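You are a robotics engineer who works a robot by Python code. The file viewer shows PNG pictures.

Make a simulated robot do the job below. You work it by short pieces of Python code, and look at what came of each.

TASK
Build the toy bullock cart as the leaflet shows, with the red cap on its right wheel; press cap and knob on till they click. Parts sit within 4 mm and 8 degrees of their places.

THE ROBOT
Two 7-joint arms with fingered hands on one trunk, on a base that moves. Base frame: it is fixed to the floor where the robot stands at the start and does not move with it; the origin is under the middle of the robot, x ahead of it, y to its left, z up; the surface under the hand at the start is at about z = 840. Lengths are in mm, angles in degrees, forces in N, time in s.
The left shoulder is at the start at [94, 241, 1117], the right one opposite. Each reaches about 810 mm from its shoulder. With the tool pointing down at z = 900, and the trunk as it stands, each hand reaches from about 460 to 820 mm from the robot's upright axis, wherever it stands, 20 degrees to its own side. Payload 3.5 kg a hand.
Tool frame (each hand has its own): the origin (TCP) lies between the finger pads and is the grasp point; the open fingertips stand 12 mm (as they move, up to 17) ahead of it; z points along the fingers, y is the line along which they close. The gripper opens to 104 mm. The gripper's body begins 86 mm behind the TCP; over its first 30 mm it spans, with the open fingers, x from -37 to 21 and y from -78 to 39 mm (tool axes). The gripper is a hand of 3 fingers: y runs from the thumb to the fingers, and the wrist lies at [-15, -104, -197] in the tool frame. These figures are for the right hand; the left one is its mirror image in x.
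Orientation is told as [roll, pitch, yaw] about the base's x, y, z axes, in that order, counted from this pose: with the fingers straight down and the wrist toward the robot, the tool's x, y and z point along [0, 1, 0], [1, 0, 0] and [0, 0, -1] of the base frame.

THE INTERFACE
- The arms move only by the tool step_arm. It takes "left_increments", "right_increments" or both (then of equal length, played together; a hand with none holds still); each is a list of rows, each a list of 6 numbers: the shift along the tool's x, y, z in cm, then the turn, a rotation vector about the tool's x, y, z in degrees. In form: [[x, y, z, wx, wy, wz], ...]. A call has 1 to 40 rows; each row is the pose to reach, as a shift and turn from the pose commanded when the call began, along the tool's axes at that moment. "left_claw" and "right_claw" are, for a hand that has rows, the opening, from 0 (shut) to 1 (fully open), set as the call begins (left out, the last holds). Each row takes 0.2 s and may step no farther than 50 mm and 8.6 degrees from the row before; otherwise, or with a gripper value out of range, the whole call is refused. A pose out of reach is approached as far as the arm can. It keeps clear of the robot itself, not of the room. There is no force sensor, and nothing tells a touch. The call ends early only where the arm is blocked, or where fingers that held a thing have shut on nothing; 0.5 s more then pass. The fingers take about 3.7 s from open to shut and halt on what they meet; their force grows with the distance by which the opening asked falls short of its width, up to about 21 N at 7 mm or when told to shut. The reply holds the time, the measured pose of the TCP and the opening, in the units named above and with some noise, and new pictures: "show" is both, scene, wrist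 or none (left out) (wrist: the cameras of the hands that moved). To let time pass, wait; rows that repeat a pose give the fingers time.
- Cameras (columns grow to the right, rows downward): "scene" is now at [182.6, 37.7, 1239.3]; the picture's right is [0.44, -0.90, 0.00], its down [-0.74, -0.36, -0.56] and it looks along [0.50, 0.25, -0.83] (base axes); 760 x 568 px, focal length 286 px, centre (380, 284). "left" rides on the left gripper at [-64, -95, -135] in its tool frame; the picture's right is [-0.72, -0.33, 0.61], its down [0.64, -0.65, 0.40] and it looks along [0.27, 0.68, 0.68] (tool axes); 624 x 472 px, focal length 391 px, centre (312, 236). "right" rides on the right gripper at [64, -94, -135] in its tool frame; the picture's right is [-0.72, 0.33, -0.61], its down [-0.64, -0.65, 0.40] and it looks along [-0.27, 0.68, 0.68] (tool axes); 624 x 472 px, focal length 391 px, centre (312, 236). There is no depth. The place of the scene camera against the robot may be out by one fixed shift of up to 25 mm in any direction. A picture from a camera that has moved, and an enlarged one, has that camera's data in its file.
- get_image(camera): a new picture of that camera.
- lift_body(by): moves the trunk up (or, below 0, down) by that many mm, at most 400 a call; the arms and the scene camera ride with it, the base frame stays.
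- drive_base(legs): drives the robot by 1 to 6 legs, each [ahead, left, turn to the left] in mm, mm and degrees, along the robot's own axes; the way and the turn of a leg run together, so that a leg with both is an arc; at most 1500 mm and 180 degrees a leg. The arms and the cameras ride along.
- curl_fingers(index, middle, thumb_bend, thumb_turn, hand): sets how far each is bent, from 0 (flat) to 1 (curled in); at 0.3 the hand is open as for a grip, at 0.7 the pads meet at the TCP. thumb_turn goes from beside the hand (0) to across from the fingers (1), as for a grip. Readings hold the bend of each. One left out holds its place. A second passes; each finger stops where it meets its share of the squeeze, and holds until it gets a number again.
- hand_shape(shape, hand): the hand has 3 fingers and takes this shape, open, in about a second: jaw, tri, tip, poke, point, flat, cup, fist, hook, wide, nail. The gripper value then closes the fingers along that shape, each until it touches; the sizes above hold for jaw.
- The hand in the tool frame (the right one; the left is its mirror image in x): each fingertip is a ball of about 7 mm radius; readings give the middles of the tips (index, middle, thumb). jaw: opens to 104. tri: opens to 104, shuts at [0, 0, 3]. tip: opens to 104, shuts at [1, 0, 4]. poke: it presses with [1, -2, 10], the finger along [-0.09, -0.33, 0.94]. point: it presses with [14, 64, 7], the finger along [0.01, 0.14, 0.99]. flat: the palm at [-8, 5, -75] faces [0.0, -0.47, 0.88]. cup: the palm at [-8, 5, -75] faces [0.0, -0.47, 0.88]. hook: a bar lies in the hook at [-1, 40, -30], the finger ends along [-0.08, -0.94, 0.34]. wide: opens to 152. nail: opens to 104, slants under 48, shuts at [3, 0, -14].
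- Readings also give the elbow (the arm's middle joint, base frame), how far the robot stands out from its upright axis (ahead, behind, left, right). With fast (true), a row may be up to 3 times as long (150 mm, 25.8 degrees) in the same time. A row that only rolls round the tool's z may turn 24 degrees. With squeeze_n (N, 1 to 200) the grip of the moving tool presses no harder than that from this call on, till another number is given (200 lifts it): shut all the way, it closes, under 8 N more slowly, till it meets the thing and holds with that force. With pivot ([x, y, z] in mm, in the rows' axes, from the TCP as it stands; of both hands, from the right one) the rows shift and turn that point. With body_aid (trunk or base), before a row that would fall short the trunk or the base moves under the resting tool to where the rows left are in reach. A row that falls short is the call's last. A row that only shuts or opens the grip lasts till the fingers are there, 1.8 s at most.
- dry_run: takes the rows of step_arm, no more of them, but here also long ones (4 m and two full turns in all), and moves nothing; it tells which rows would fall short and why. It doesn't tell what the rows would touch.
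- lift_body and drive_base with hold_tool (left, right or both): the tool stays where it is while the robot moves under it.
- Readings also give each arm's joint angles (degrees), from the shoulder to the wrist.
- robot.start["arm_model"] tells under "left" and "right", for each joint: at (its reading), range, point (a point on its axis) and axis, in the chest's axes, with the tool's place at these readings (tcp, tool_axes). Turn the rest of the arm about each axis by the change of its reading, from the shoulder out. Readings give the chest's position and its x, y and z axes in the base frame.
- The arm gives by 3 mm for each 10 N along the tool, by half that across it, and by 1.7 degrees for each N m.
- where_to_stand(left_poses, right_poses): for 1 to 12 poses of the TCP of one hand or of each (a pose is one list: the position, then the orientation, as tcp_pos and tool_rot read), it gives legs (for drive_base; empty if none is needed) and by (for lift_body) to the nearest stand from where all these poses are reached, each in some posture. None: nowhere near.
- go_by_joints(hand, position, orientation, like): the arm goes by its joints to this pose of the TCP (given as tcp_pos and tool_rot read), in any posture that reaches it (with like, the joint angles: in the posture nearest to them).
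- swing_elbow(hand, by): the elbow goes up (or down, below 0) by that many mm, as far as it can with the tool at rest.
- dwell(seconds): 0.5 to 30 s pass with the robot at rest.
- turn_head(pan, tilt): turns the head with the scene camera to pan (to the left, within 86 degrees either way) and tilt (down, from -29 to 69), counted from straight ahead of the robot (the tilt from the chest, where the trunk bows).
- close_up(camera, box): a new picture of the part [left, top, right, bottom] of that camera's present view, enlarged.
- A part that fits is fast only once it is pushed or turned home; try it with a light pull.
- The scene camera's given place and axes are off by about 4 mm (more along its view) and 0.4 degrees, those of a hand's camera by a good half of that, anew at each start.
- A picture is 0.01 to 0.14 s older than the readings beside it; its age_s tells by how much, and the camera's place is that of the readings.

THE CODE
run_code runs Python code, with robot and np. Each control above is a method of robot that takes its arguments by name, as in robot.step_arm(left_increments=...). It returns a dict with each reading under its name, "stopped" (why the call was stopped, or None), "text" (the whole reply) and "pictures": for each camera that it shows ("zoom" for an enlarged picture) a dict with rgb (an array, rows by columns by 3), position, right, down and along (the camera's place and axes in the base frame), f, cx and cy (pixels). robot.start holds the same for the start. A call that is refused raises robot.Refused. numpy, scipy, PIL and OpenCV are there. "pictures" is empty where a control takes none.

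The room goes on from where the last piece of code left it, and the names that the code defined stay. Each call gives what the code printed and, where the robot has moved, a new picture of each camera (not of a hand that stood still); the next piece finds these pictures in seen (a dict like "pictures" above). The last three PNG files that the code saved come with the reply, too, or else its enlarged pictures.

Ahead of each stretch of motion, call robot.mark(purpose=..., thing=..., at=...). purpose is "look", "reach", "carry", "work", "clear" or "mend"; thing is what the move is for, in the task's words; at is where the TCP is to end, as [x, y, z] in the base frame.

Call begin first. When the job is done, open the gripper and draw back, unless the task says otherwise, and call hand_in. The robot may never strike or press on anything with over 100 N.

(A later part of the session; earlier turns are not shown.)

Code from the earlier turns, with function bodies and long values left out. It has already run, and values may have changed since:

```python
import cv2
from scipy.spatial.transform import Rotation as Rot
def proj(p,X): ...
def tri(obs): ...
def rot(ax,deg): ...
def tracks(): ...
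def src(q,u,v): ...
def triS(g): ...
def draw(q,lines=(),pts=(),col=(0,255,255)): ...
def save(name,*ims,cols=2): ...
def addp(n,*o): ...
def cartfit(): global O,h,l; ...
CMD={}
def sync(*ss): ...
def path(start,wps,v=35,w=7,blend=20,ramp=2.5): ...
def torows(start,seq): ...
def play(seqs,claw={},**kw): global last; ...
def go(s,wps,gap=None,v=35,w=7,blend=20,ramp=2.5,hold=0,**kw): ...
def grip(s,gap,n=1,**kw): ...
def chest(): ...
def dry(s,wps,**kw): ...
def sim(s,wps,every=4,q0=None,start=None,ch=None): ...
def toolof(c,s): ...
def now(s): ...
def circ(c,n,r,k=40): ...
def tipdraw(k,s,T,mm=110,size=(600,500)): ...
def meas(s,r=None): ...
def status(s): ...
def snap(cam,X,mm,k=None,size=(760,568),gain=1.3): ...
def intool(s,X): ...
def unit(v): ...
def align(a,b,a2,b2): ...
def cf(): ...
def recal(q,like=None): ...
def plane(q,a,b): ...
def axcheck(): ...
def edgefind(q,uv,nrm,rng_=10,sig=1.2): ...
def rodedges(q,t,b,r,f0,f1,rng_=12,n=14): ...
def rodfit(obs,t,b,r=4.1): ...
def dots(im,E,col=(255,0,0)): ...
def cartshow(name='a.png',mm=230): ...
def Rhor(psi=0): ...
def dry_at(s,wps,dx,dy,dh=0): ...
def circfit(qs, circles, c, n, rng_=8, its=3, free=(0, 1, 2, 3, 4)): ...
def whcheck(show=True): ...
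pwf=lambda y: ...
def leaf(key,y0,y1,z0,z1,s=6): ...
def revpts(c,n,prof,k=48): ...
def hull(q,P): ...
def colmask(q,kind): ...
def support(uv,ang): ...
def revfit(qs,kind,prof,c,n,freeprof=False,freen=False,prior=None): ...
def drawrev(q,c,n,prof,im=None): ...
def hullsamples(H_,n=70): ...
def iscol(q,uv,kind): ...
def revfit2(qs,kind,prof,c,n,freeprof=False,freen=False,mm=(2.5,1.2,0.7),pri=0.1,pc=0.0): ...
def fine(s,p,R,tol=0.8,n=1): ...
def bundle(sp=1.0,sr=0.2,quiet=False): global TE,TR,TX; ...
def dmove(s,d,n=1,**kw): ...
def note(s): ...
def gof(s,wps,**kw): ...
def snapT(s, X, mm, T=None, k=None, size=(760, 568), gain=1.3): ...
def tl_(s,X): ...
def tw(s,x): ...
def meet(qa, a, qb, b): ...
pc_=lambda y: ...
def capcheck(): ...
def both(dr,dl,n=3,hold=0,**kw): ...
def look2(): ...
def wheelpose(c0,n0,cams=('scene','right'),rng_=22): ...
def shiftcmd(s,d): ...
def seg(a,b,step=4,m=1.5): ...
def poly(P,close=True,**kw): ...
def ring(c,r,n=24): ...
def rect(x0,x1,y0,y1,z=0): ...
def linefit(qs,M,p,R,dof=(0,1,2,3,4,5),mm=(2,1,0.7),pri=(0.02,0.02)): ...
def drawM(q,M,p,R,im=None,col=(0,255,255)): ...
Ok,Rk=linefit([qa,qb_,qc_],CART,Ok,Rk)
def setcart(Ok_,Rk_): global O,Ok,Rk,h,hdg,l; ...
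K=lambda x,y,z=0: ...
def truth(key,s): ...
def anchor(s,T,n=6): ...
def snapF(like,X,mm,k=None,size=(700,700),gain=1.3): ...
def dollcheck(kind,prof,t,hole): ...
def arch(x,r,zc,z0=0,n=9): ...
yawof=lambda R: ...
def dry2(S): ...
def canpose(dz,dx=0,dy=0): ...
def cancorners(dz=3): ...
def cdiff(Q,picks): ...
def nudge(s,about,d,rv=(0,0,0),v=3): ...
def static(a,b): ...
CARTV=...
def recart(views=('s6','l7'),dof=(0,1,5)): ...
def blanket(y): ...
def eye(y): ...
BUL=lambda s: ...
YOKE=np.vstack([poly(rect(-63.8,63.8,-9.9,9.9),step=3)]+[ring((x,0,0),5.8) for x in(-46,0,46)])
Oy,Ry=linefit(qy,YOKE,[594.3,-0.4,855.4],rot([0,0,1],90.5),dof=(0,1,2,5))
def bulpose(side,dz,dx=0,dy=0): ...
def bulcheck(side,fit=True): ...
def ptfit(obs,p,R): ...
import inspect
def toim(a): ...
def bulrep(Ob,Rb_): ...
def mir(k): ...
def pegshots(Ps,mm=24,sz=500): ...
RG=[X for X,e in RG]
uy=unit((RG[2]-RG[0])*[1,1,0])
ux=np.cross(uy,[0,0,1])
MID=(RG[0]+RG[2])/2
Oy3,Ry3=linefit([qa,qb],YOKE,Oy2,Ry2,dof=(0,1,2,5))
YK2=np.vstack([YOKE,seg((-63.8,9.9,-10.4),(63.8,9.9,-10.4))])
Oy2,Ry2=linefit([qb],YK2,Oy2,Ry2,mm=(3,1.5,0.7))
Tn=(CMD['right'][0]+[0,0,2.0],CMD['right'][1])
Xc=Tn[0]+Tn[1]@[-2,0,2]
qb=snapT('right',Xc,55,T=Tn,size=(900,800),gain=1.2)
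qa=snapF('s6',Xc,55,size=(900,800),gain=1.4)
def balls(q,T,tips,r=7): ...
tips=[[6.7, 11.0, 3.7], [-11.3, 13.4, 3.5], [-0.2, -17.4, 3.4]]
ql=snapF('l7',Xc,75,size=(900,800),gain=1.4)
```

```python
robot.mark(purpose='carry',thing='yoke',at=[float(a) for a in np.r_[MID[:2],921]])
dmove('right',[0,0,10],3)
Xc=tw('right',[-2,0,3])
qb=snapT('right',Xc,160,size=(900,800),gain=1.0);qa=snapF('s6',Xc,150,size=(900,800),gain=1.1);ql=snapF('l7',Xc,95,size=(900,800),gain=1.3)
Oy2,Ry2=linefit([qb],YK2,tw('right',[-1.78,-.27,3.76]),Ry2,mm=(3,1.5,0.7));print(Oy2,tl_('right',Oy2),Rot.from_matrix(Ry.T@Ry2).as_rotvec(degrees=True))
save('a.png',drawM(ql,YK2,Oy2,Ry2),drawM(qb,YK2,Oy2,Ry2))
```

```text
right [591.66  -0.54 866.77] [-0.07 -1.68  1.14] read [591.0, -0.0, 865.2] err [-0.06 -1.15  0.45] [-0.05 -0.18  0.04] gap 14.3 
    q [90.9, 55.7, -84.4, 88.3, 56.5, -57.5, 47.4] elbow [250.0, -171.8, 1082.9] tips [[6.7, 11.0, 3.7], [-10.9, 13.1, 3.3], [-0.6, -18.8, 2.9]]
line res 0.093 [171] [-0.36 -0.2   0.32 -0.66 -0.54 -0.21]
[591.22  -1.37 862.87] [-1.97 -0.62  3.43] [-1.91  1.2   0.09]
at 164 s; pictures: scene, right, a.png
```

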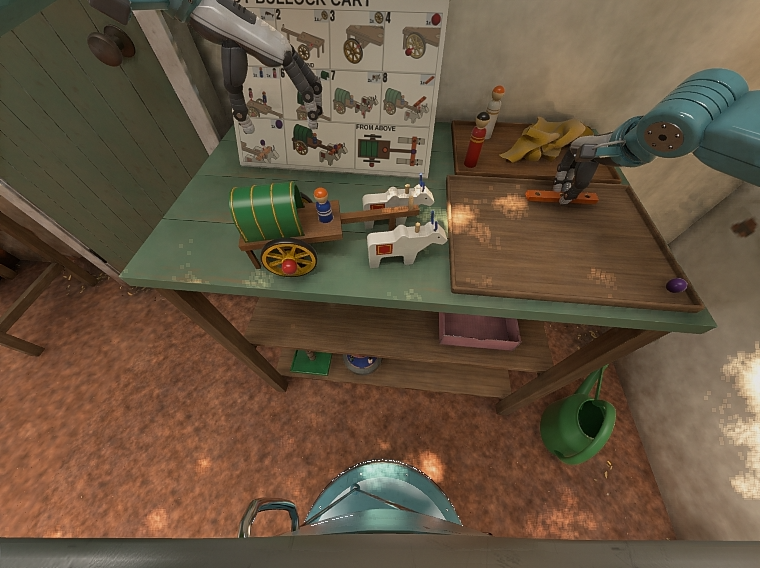

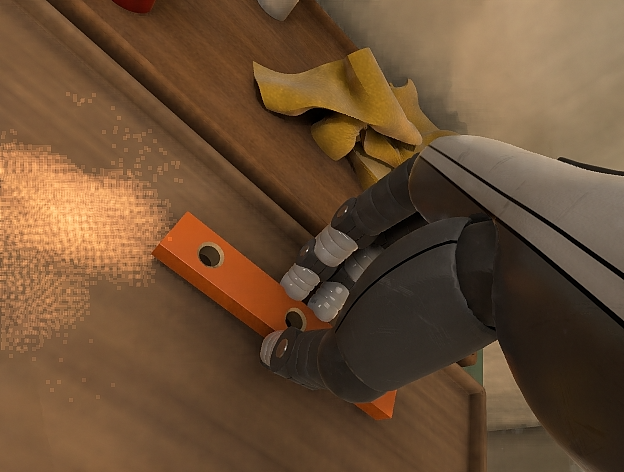

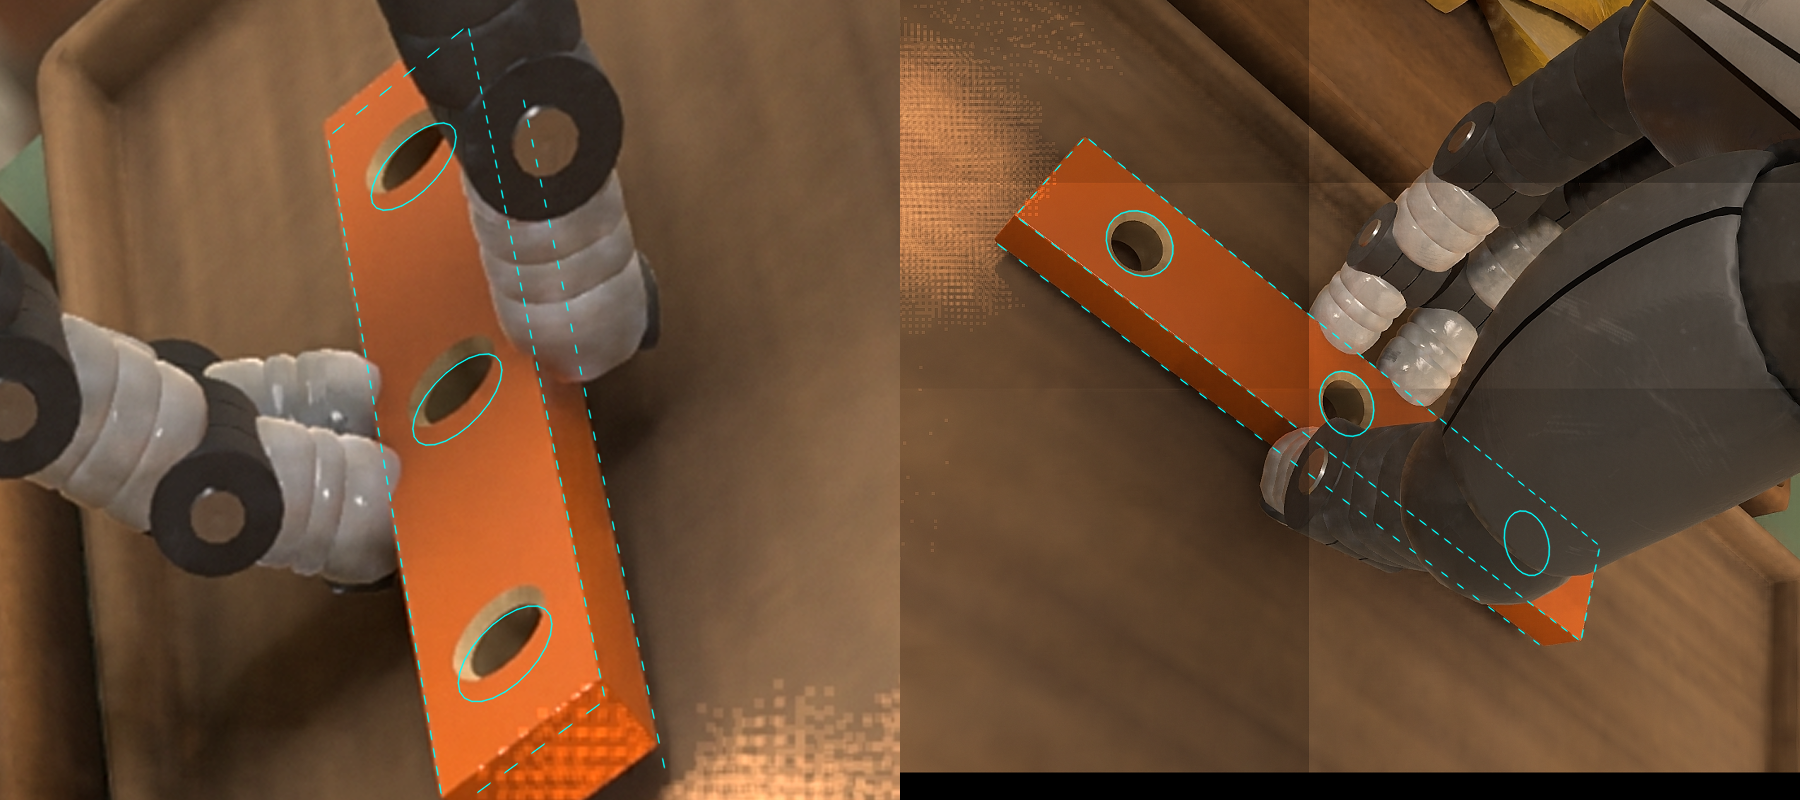

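```python
p,R=CMD['right'];y_t=R.T@(Oy2-p);y_R=R.T@Ry2
def yokepose(C,zb,yaw=194.0):
    Rt=rot([0,0,1],yaw)@y_R.T;return np.r_[C[:2],zb+10.4]-Rt@y_t,Rt
T=yokepose(RG[1],937.5);print(T[0],yawof(T[1]))
def slerp(Ra,Rb,t): return Rot.from_rotvec(Rot.from_matrix(Rb@Ra.T).as_rotvec()*t).as_matrix()@Ra
wps=[(p+[0,0,25],slerp(R,T[1],0.05)),(np.r_[(0.55*p+0.45*T[0])[:2],975],slerp(R,T[1],.55)),(T[0]+[0,0,24],T[1]),T]
if dry2({'right':path(CMD['right'],wps,26,7,12)}):
    gof('right',wps,v=26,w=7,blend=12)
    def yokecheck(mm=150):
        c0=tw('right',y_t);R0=CMD['right'][1]@y_R
        qq=[snapF('s6',c0-[0,0,12],mm*0.85,size=(900,800),gain=1.1),snapF('l7',c0-[0,0,12],mm*0.9,size=(900,800),gain=1.1),snapT('right',c0-[0,0,10],mm,size=(900,800),gain=1.0)]
        save('a.png',*[drawM(q,YOKE,c0,R0,draw(q,[],RG)) for q in qq[:2]]);save('b.png',drawM(qq[2],YK2,c0,R0,draw(qq[2],[],RG)));return qq,c0,R0
    qq,c0,R0=yokecheck()
```

```text
[462.65 287.95 951.37] -166.31284084728728
18 every row is in reach
right [463.66 287.87 950.22] [  0.94   0.27 103.7 ] read [463.9, 286.7, 950.7] err [ 1.02 -0.08 -1.15] [ 0.2  -0.2   0.01] gap 14.3 
    q [96.8, 23.0, -74.9, 73.6, 109.1, -76.8, -47.7] elbow [329.7, -20.4, 1097.7] tips [[6.7, 11.0, 3.7], [-10.9, 13.1, 3.3], [-0.6, -18.8, 2.9]]
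   rebased by [ 0.11 -0.18 -0.27 -0.   -0.01 -0.02]
at 168 s; pictures: scene, right, a.png, b.png
```

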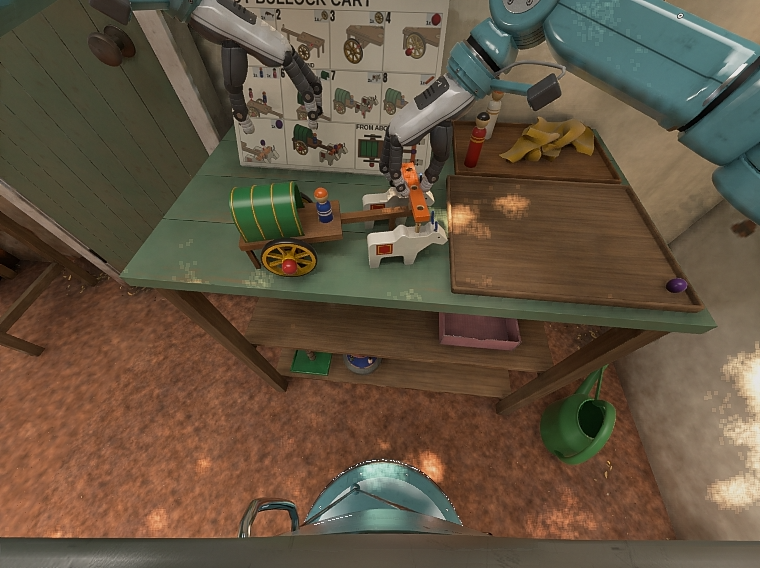

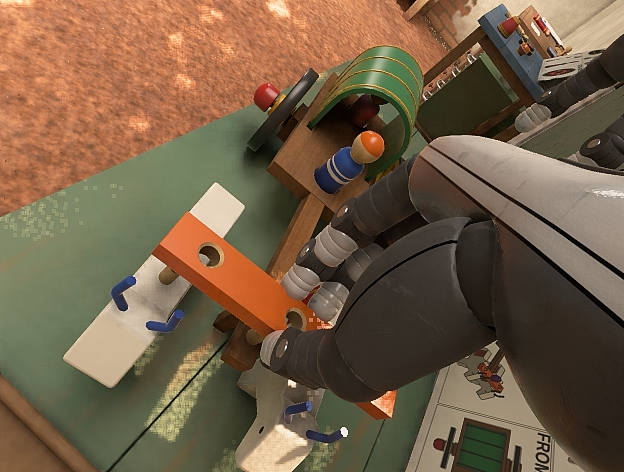

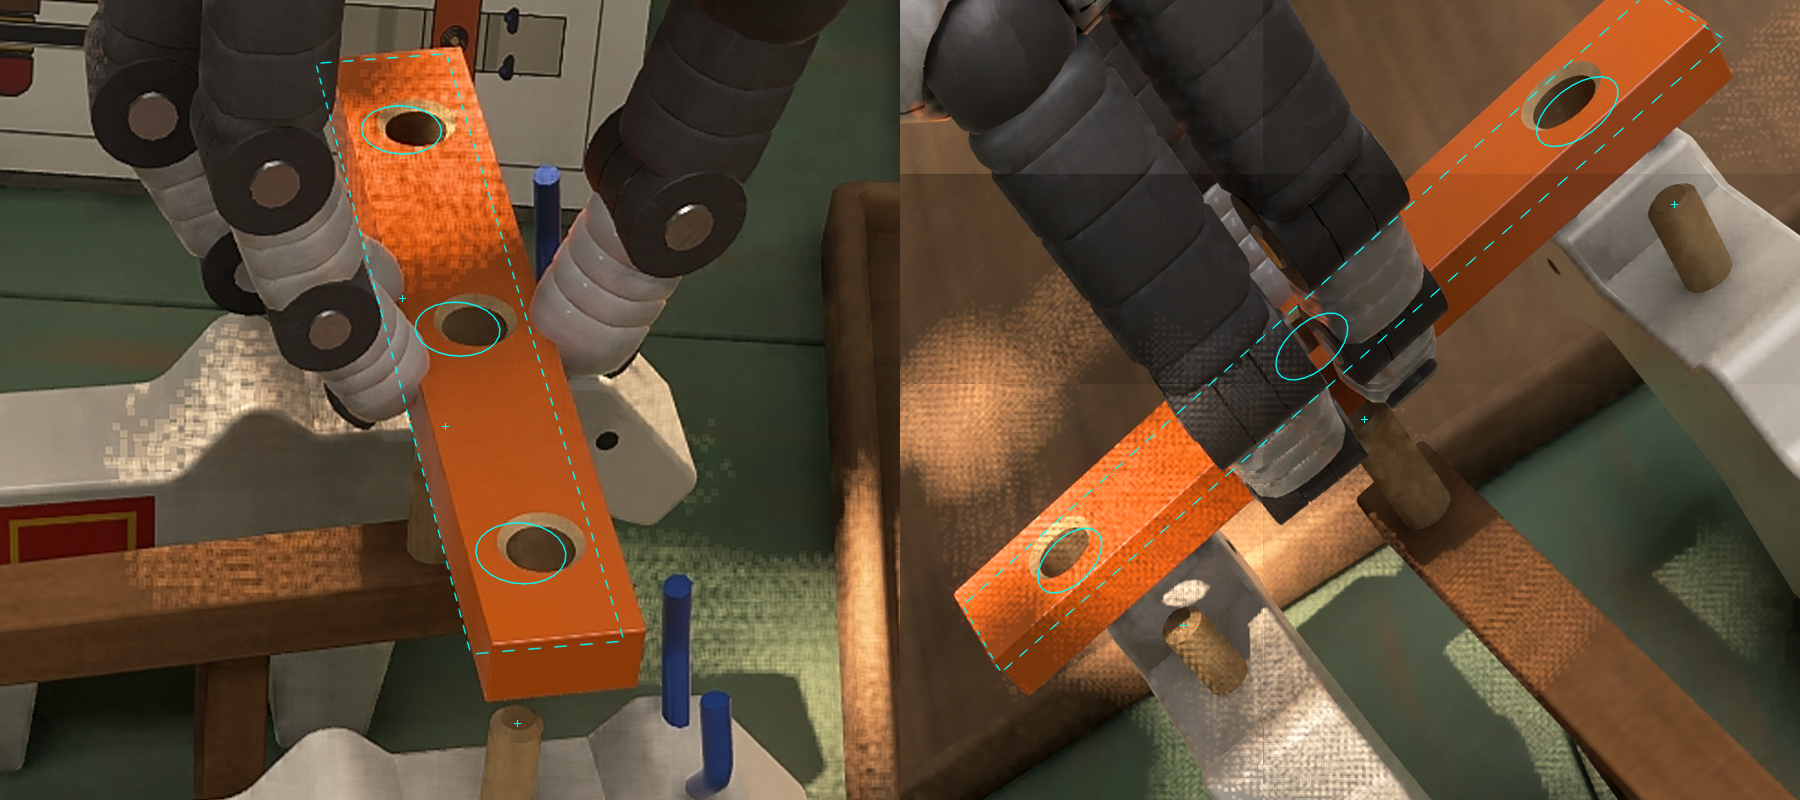

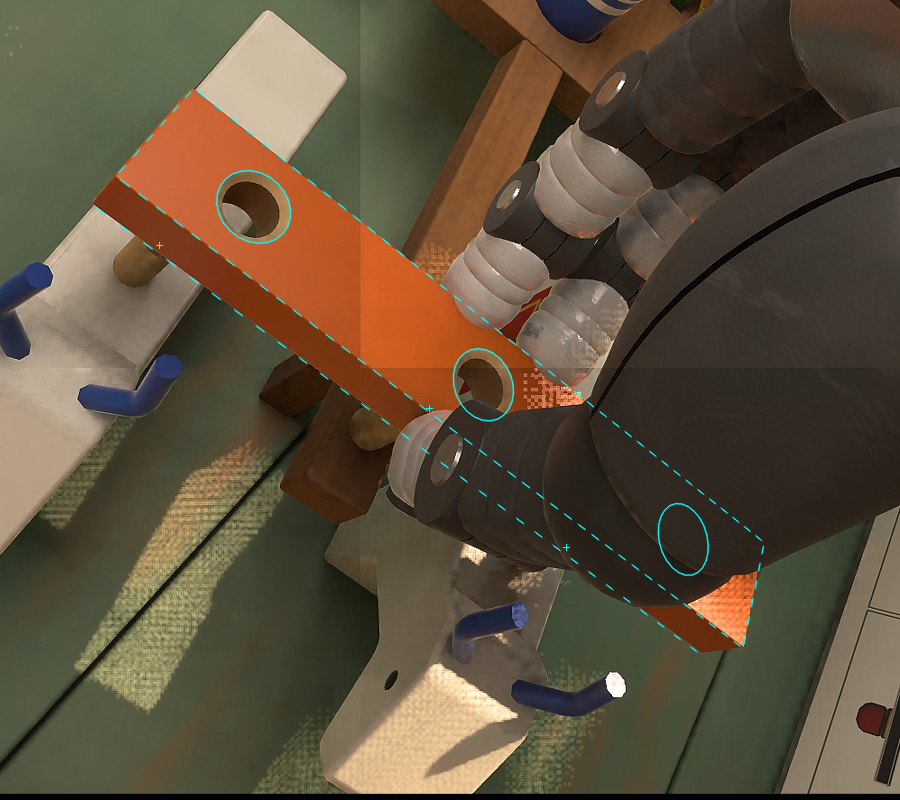

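```python
qa,ql,qb=qq
obs=[(qa,(46,0,0),(541,542),1),(qa,(0,0,0),(475,319),1),(qa,(-46,0,0),(415,122),1),(ql,(46,0,0),(663,96),1),(ql,(-46,0,0),(162,548),1),
(qa,(63.8,9.9,0),(645,630),1),(qa,(63.8,-9.9,0),(491,645),1),(qa,(63.8,9.9,-10.4),(637,686),1),(qa,(63.8,-9.9,-10.4),(487,702),1),(ql,(-63.8,-9.9,0),(92,667),1),(ql,(-63.8,9.9,0),(54,594),1),(ql,(-63.8,-9.9,-10.4),(127,696),1),(ql,(63.8,-9.9,0),(811,22),1),(ql,(63.8,-9.9,-10.4),(832,75),1)]
Oy4,Ry4=ptfit(obs,c0,R0)
H1,e1=tri([(qa,541,542),(ql,663,96)]);H2,e2=tri([(qa,415,122),(ql,162,548)]);print(H1,H2,np.linalg.norm(H1-H2),e1,e2)
YS=np.vstack([YOKE,seg((63.8,9.9,-10.4),(63.8,-9.9,-10.4),step=2)]);YL=np.vstack([YOKE,seg((-63.8,-9.9,-10.4),(63.8,-9.9,-10.4))]);YL=YL[abs(YL[:,0])>24]
def yokefit(qq,Oy4,Ry4,mm=(1.2,0.7,0.5)):
    Oy4,Ry4=linefit(qq[:2],[YS,YL],Oy4,Ry4,mm=mm)
    Bc=Oy4+Ry4@[0,0,-10.4]
    print('bottom centre rel pole peg',((Bc-RG[1])@ux).round(2),((Bc-RG[1])@uy).round(2),'rel mid',((Bc-MID)@ux).round(2),((Bc-MID)@uy).round(2),'z',Bc[2].round(2),'att',Rot.from_matrix(rot([0,0,1],194).T@Ry4).as_rotvec(degrees=True))
    save('a.png',*[drawM(q,M_,Oy4,Ry4,draw(q,[],RG)) for q,M_ in zip(qq,[YS,YL])]);return Oy4,Ry4
Oy4,Ry4=yokefit(qq,Oy4,Ry4)
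```

```text
res 0.76 [ 0.55 -2.2   1.6  -1.23  0.    0.32]
[420.73 274.05 949.28] [509.6  296.83 948.95] 91.741441480095 [0.07, 0.07] [0.01, 0.01]
line res 0.091 [177, 126] [-0.25 -0.06 -0.01 -0.02  0.07 -0.09]
bottom centre rel pole peg 2.68 -0.27 rel mid 1.49 5.66 z 938.82 att [ 1.2  -0.36  0.22]
at 168 s; pictures: a.png
```

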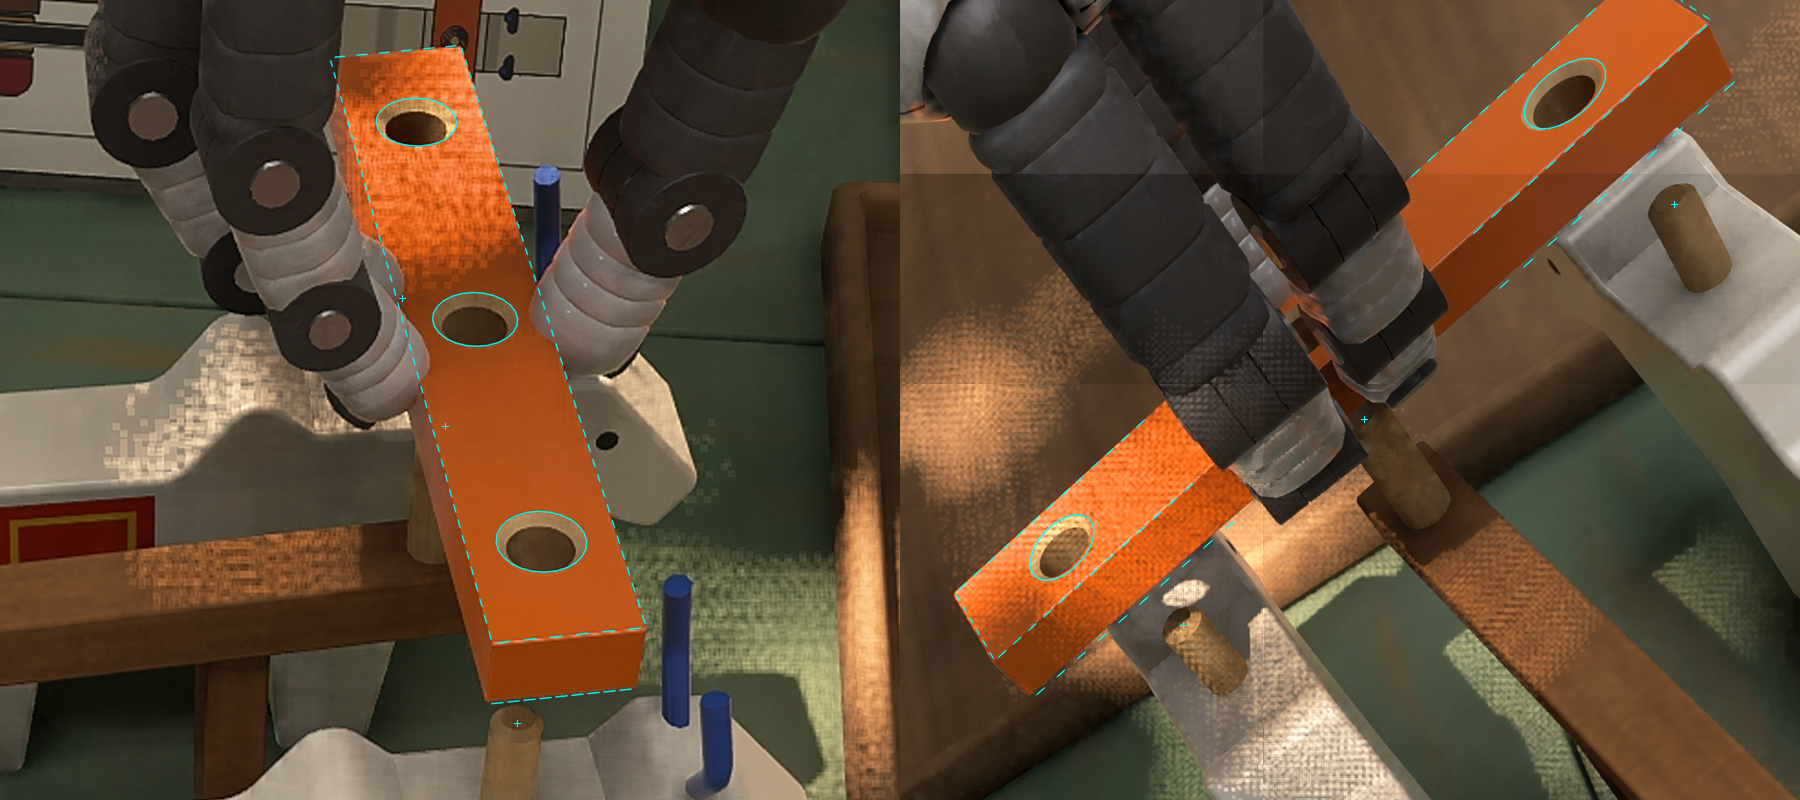

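```python
p,R=CMD['right'];y_t=R.T@(Oy4-p);y_R=R.T@slerp(Ry4,R0,0.3)
YS=np.vstack([YOKE,seg((63.8,9.9,-10.1),(63.8,-9.9,-10.1),step=2)]);YL=np.vstack([YOKE,seg((-63.8,-9.9,-10.1),(63.8,-9.9,-10.1))]);YL=YL[abs(YL[:,0])>24]
go('right',[yokepose(RG[1],934),yokepose(RG[1],925.3)],v=3,w=2,blend=2,ramp=1.5)
qq,c0,R0=yokecheck();Oy4,Ry4=yokefit(qq,c0,R0,mm=(1.5,0.8,0.5))
save('b.png',*[drawM(q,CARTV,Ok,Rk) for q in qq[1:]])
```

```text
right [463.41 291.38 937.15] [-179.14    0.79   27.62] read [462.7, 289.8, 938.1] err [ 1.05  1.19 -0.45] [0.19 0.11 0.09] gap 14.3 
    q [94.9, 23.3, -74.7, 74.1, 108.5, -75.2, -48.4] elbow [329.0, -23.4, 1089.4] tips [[6.7, 11.0, 3.7], [-10.9, 13.1, 3.3], [-0.6, -18.8, 2.9]]
line res 0.094 [177, 129] [-0.66  0.09  0.42 -0.2   0.25  0.13]
bottom centre rel pole peg -0.23 -0.67 rel mid -1.42 5.25 z 925.72 att [ 0.13 -0.29  0.13]
at 170 s; pictures: scene, right, a.png, b.png
```

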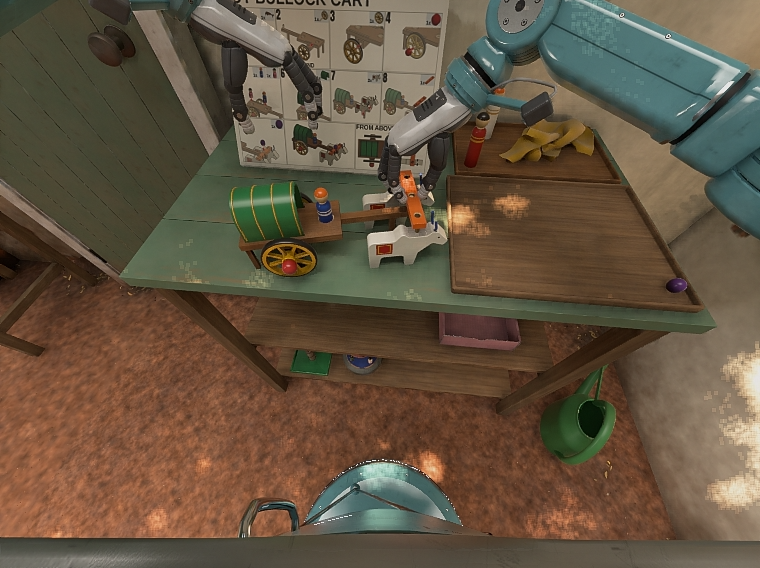

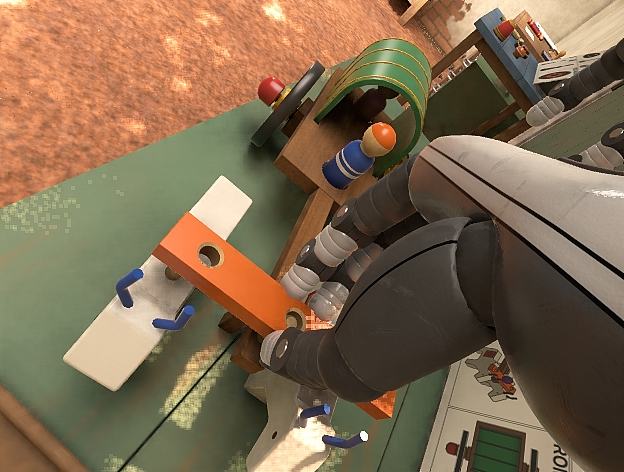

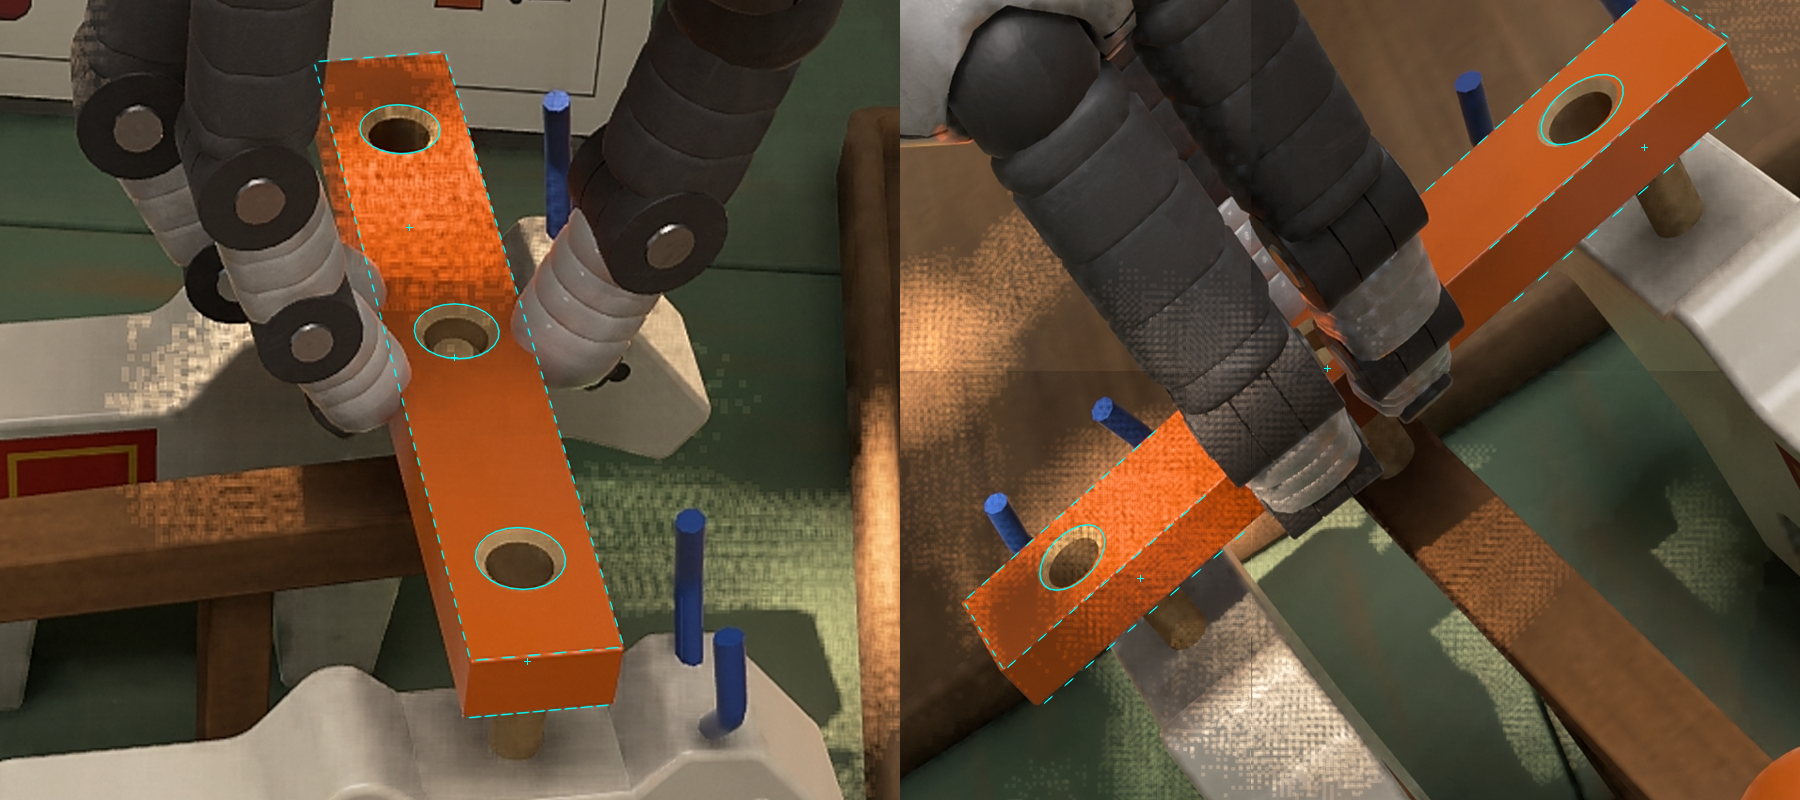

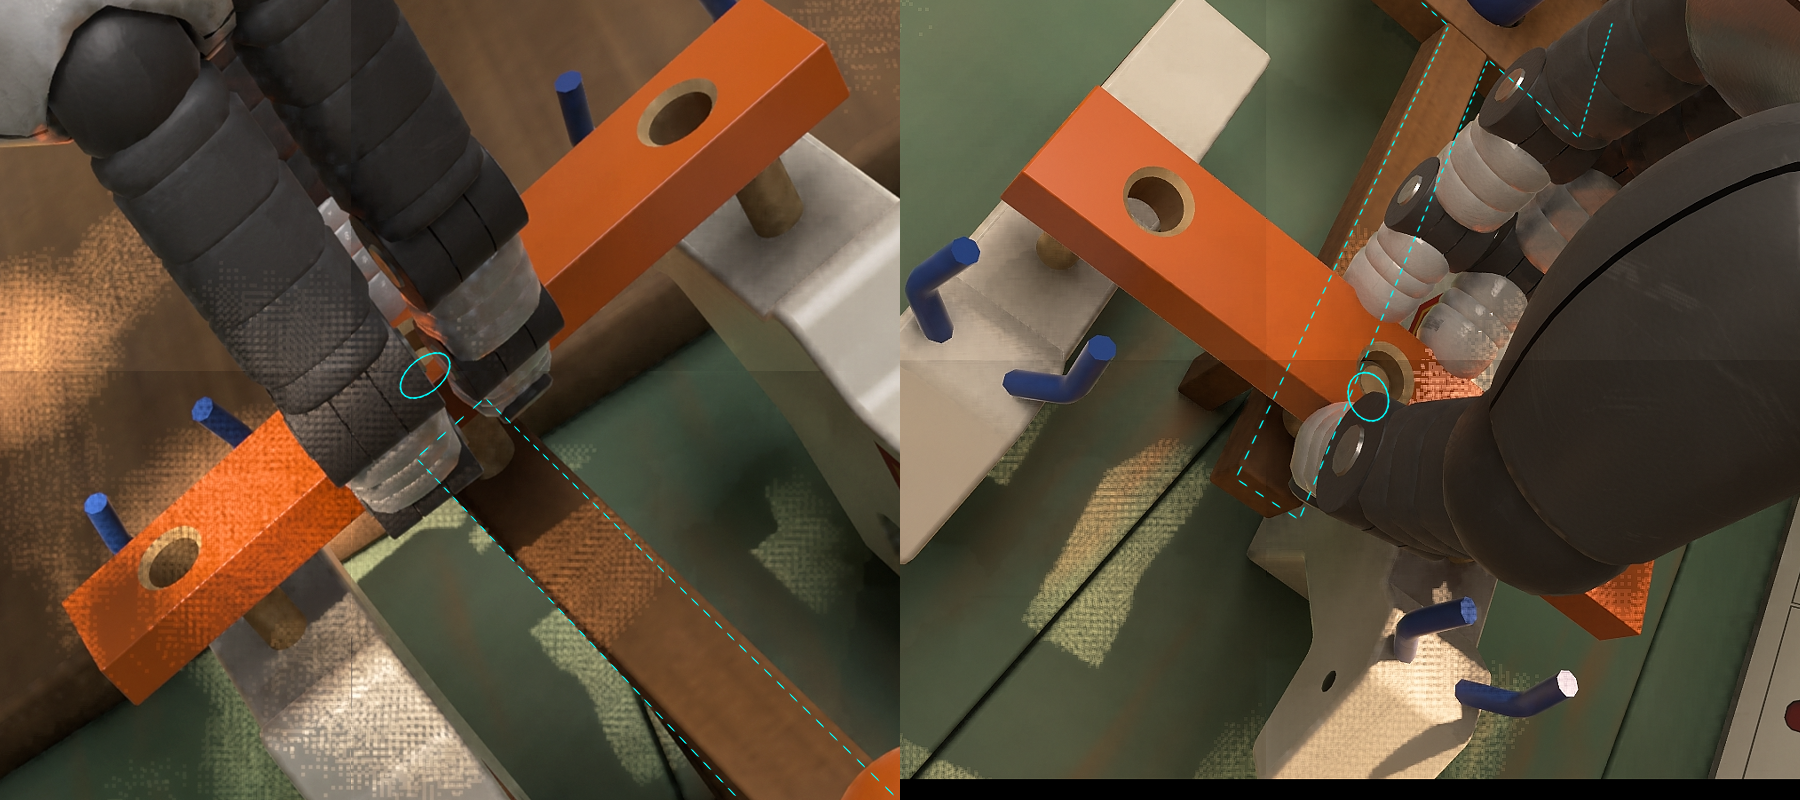

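```python
p,R=CMD['right'];y_t=R.T@(Oy4-p);y_R=R.T@slerp(Ry4,R0,0.5)
T=yokepose(MID-0.3*uy,925.5)
robot.mark(purpose='mend',thing='cart pole',at=[float(a) for a in T[0]])
go('right',[T],v=2,w=2,ramp=1)
qq,c0,R0=yokecheck();Oy4,Ry4=yokefit(qq,c0,R0,mm=(1.8,0.8,0.5))
setcart(Ok,rot([0,0,1],-1.6)@Rk);_=recart()
save('b.png',*[drawM(q,CARTV,Ok,Rk) for q in qq[1:]])
```

```text
right [459.04 286.94 938.41] [-179.13    0.78   27.64] read [457.8, 284.9, 938.1] err [ 1.77 -0.5   1.02] [0.12 0.22 0.16] gap 15.0 
    q [94.8, 24.4, -74.6, 76.2, 108.4, -75.0, -47.4] elbow [328.1, -26.1, 1087.2] tips [[5.5, 12.6, 3.5], [-11.6, 14.2, 3.6], [-0.8, -17.3, 3.3]]
line res 0.109 [176, 128] [ 0.21  0.78  1.26 -2.85 -0.85  2.01]
bottom centre rel pole peg 1.02 -5.8 rel mid -0.17 0.13 z 926.78 att [2.97 0.14 2.01]
cart [412.89 472.61 906.28] 14.345141781968266 pitch/roll [0.45 0.49]
line res 0.188 [201, 147] [-0.84 -0.7   0.4 ]
cart [412.05 471.92 906.28] 14.747694553252076 pitch/roll [0.45 0.49]
at 171 s; pictures: scene, right, a.png, b.png
```

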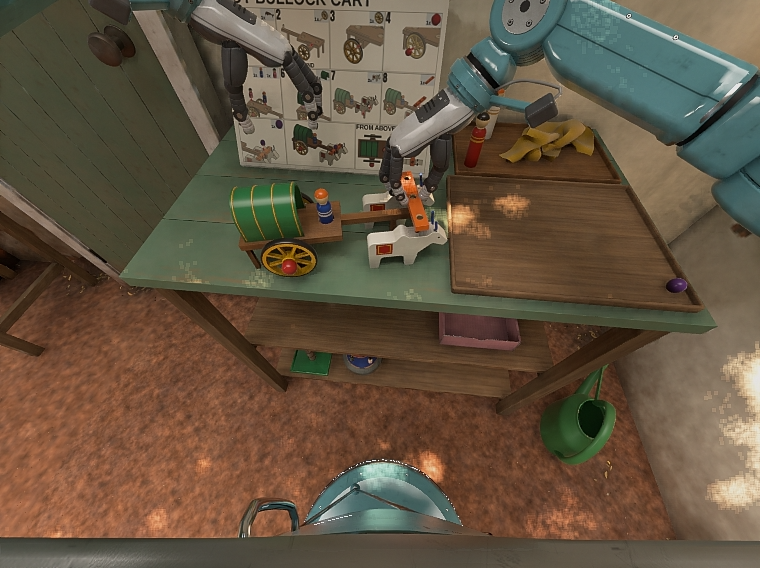

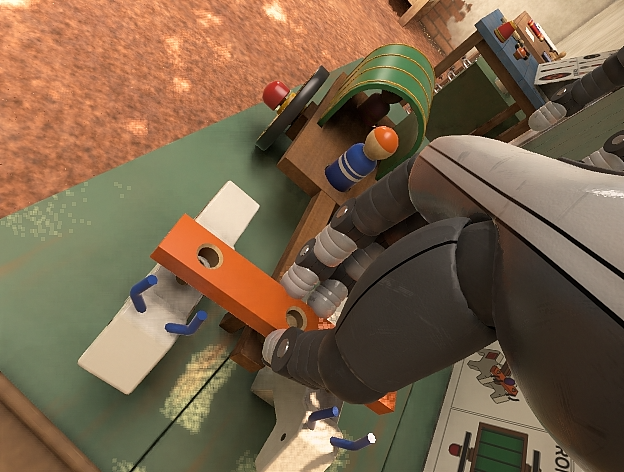

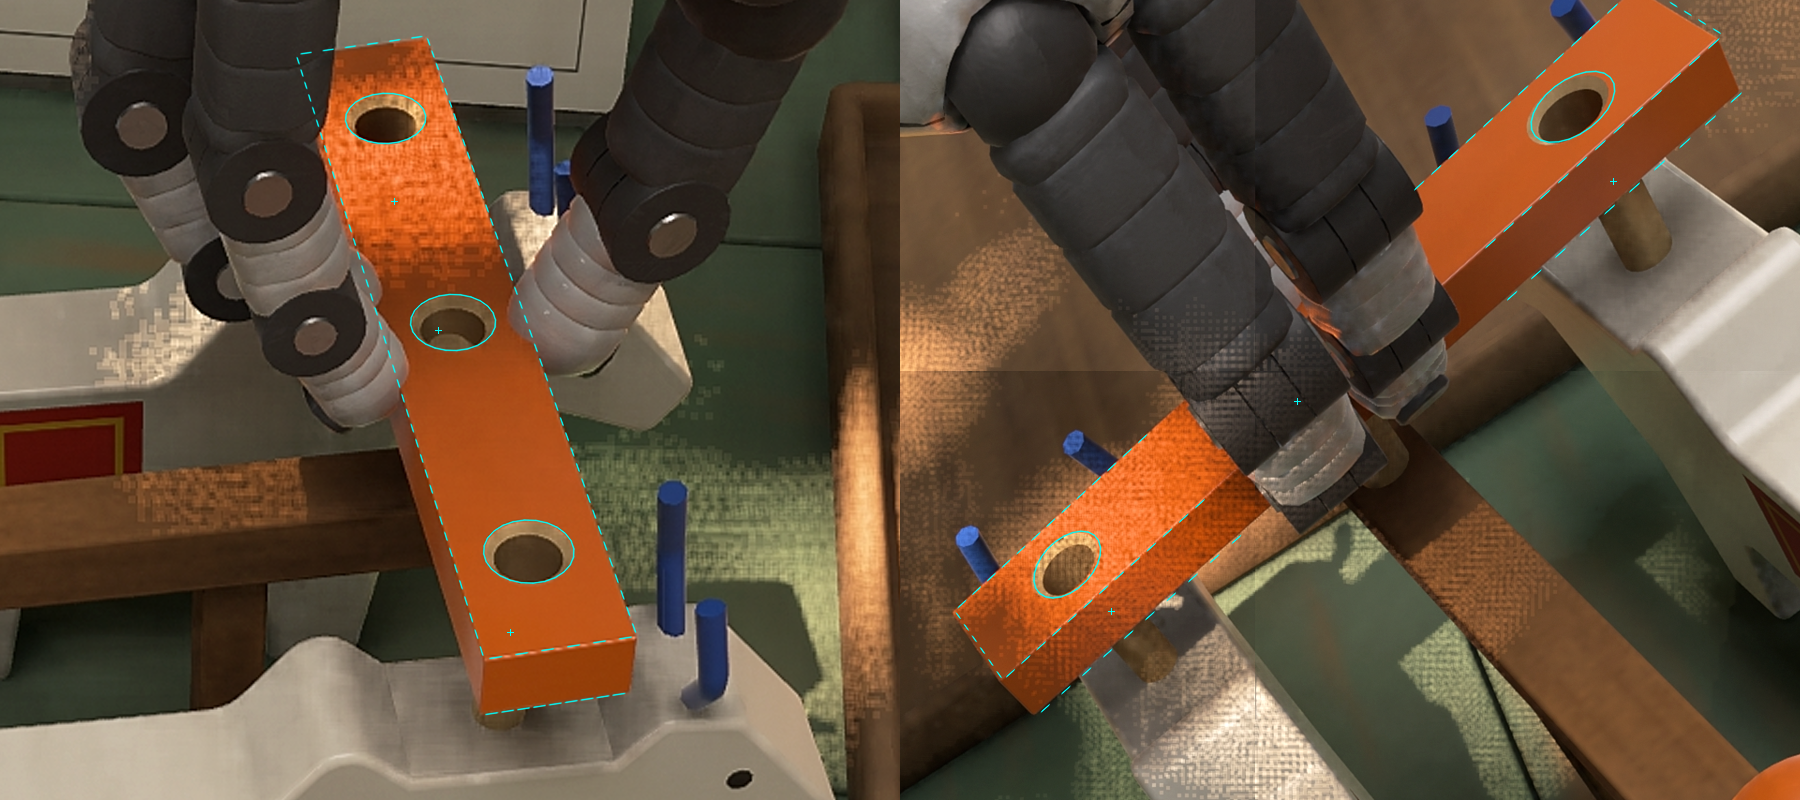

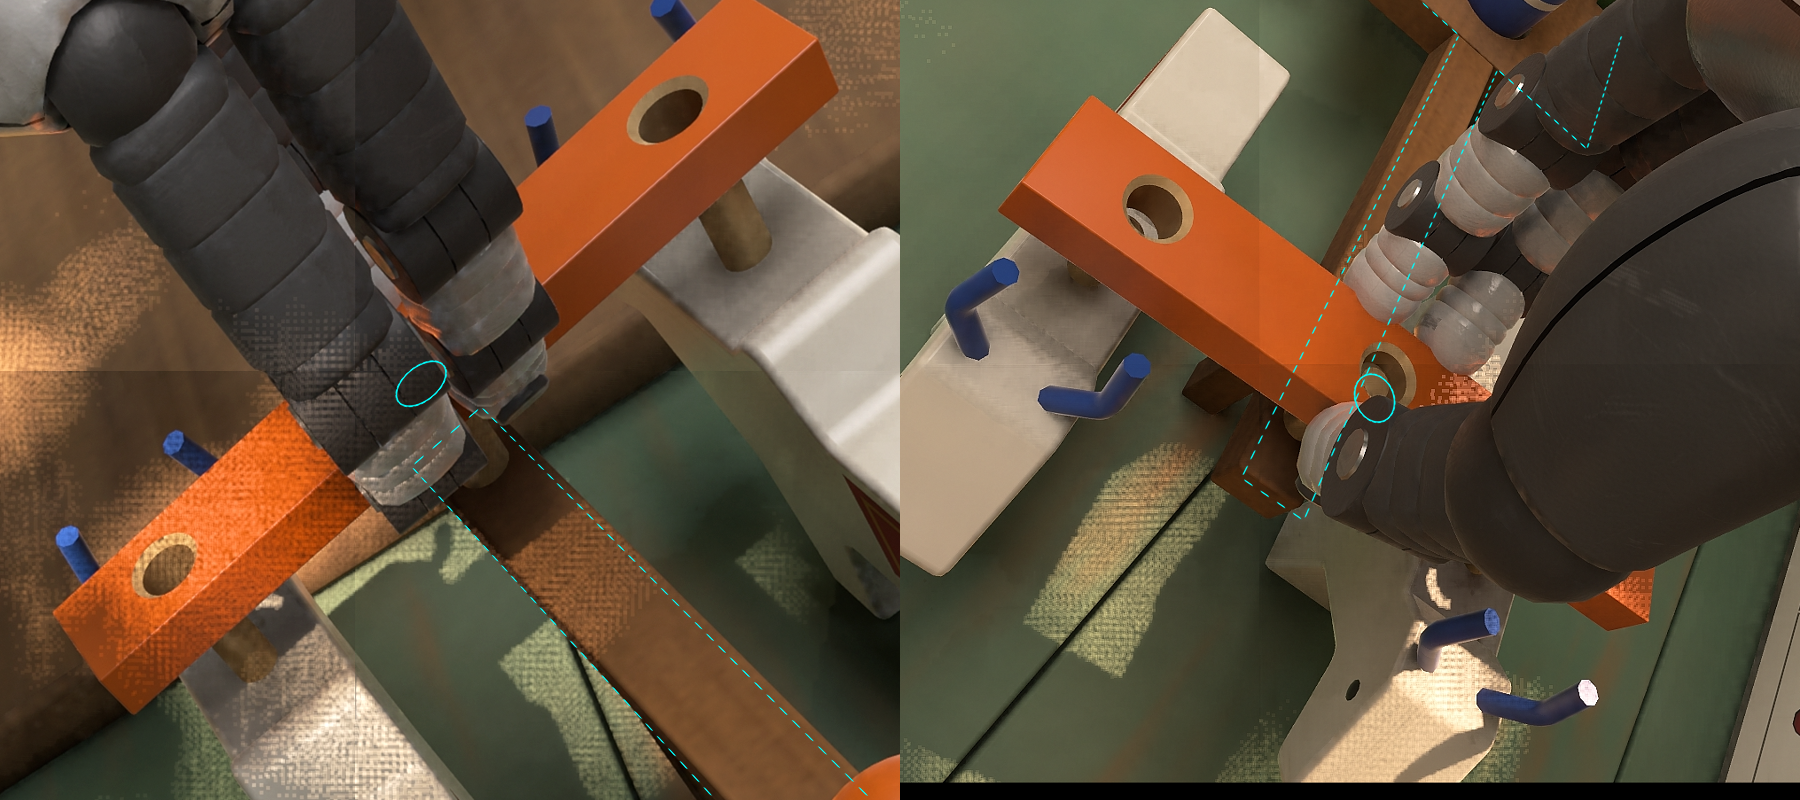

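```python
p,R=CMD['right'];y_t=R.T@(Oy4-p);y_R=R.T@Ry4
robot.mark(purpose='carry',thing='yoke',at=[float(a) for a in yokepose(MID,908)[0]])
go('right',[yokepose(MID+0.2*uy,925),yokepose(MID+0.2*uy,916)],v=3,w=2,blend=1.5,ramp=1)
qq,c0,R0=yokecheck();Oy4,Ry4=yokefit(qq,c0,R0,mm=(1.8,0.8,0.5))
save('b.png',*[drawM(q,CARTV,Ok,Rk) for q in qq[2:]])
```

```text
right [459.78 286.71 927.55] [-176.36    0.05   25.61] read [458.7, 286.7, 927.8] err [ 2.18 -0.11  0.82] [ 0.07 -0.05  0.12] gap 14.9 
    q [92.1, 26.2, -73.6, 77.8, 108.3, -71.8, -47.3] elbow [323.3, -37.4, 1075.7] tips [[5.5, 12.6, 3.5], [-11.6, 14.2, 3.6], [-0.8, -17.3, 3.3]]
line res 0.107 [175, 131] [ 0.37  0.38 -0.14 -0.08 -0.02 -0.39]
bottom centre rel pole peg 0.93 -5.27 rel mid -0.26 0.66 z 915.86 att [ 0.08  0.   -0.39]
at 172 s; pictures: scene, right, a.png, b.png
```

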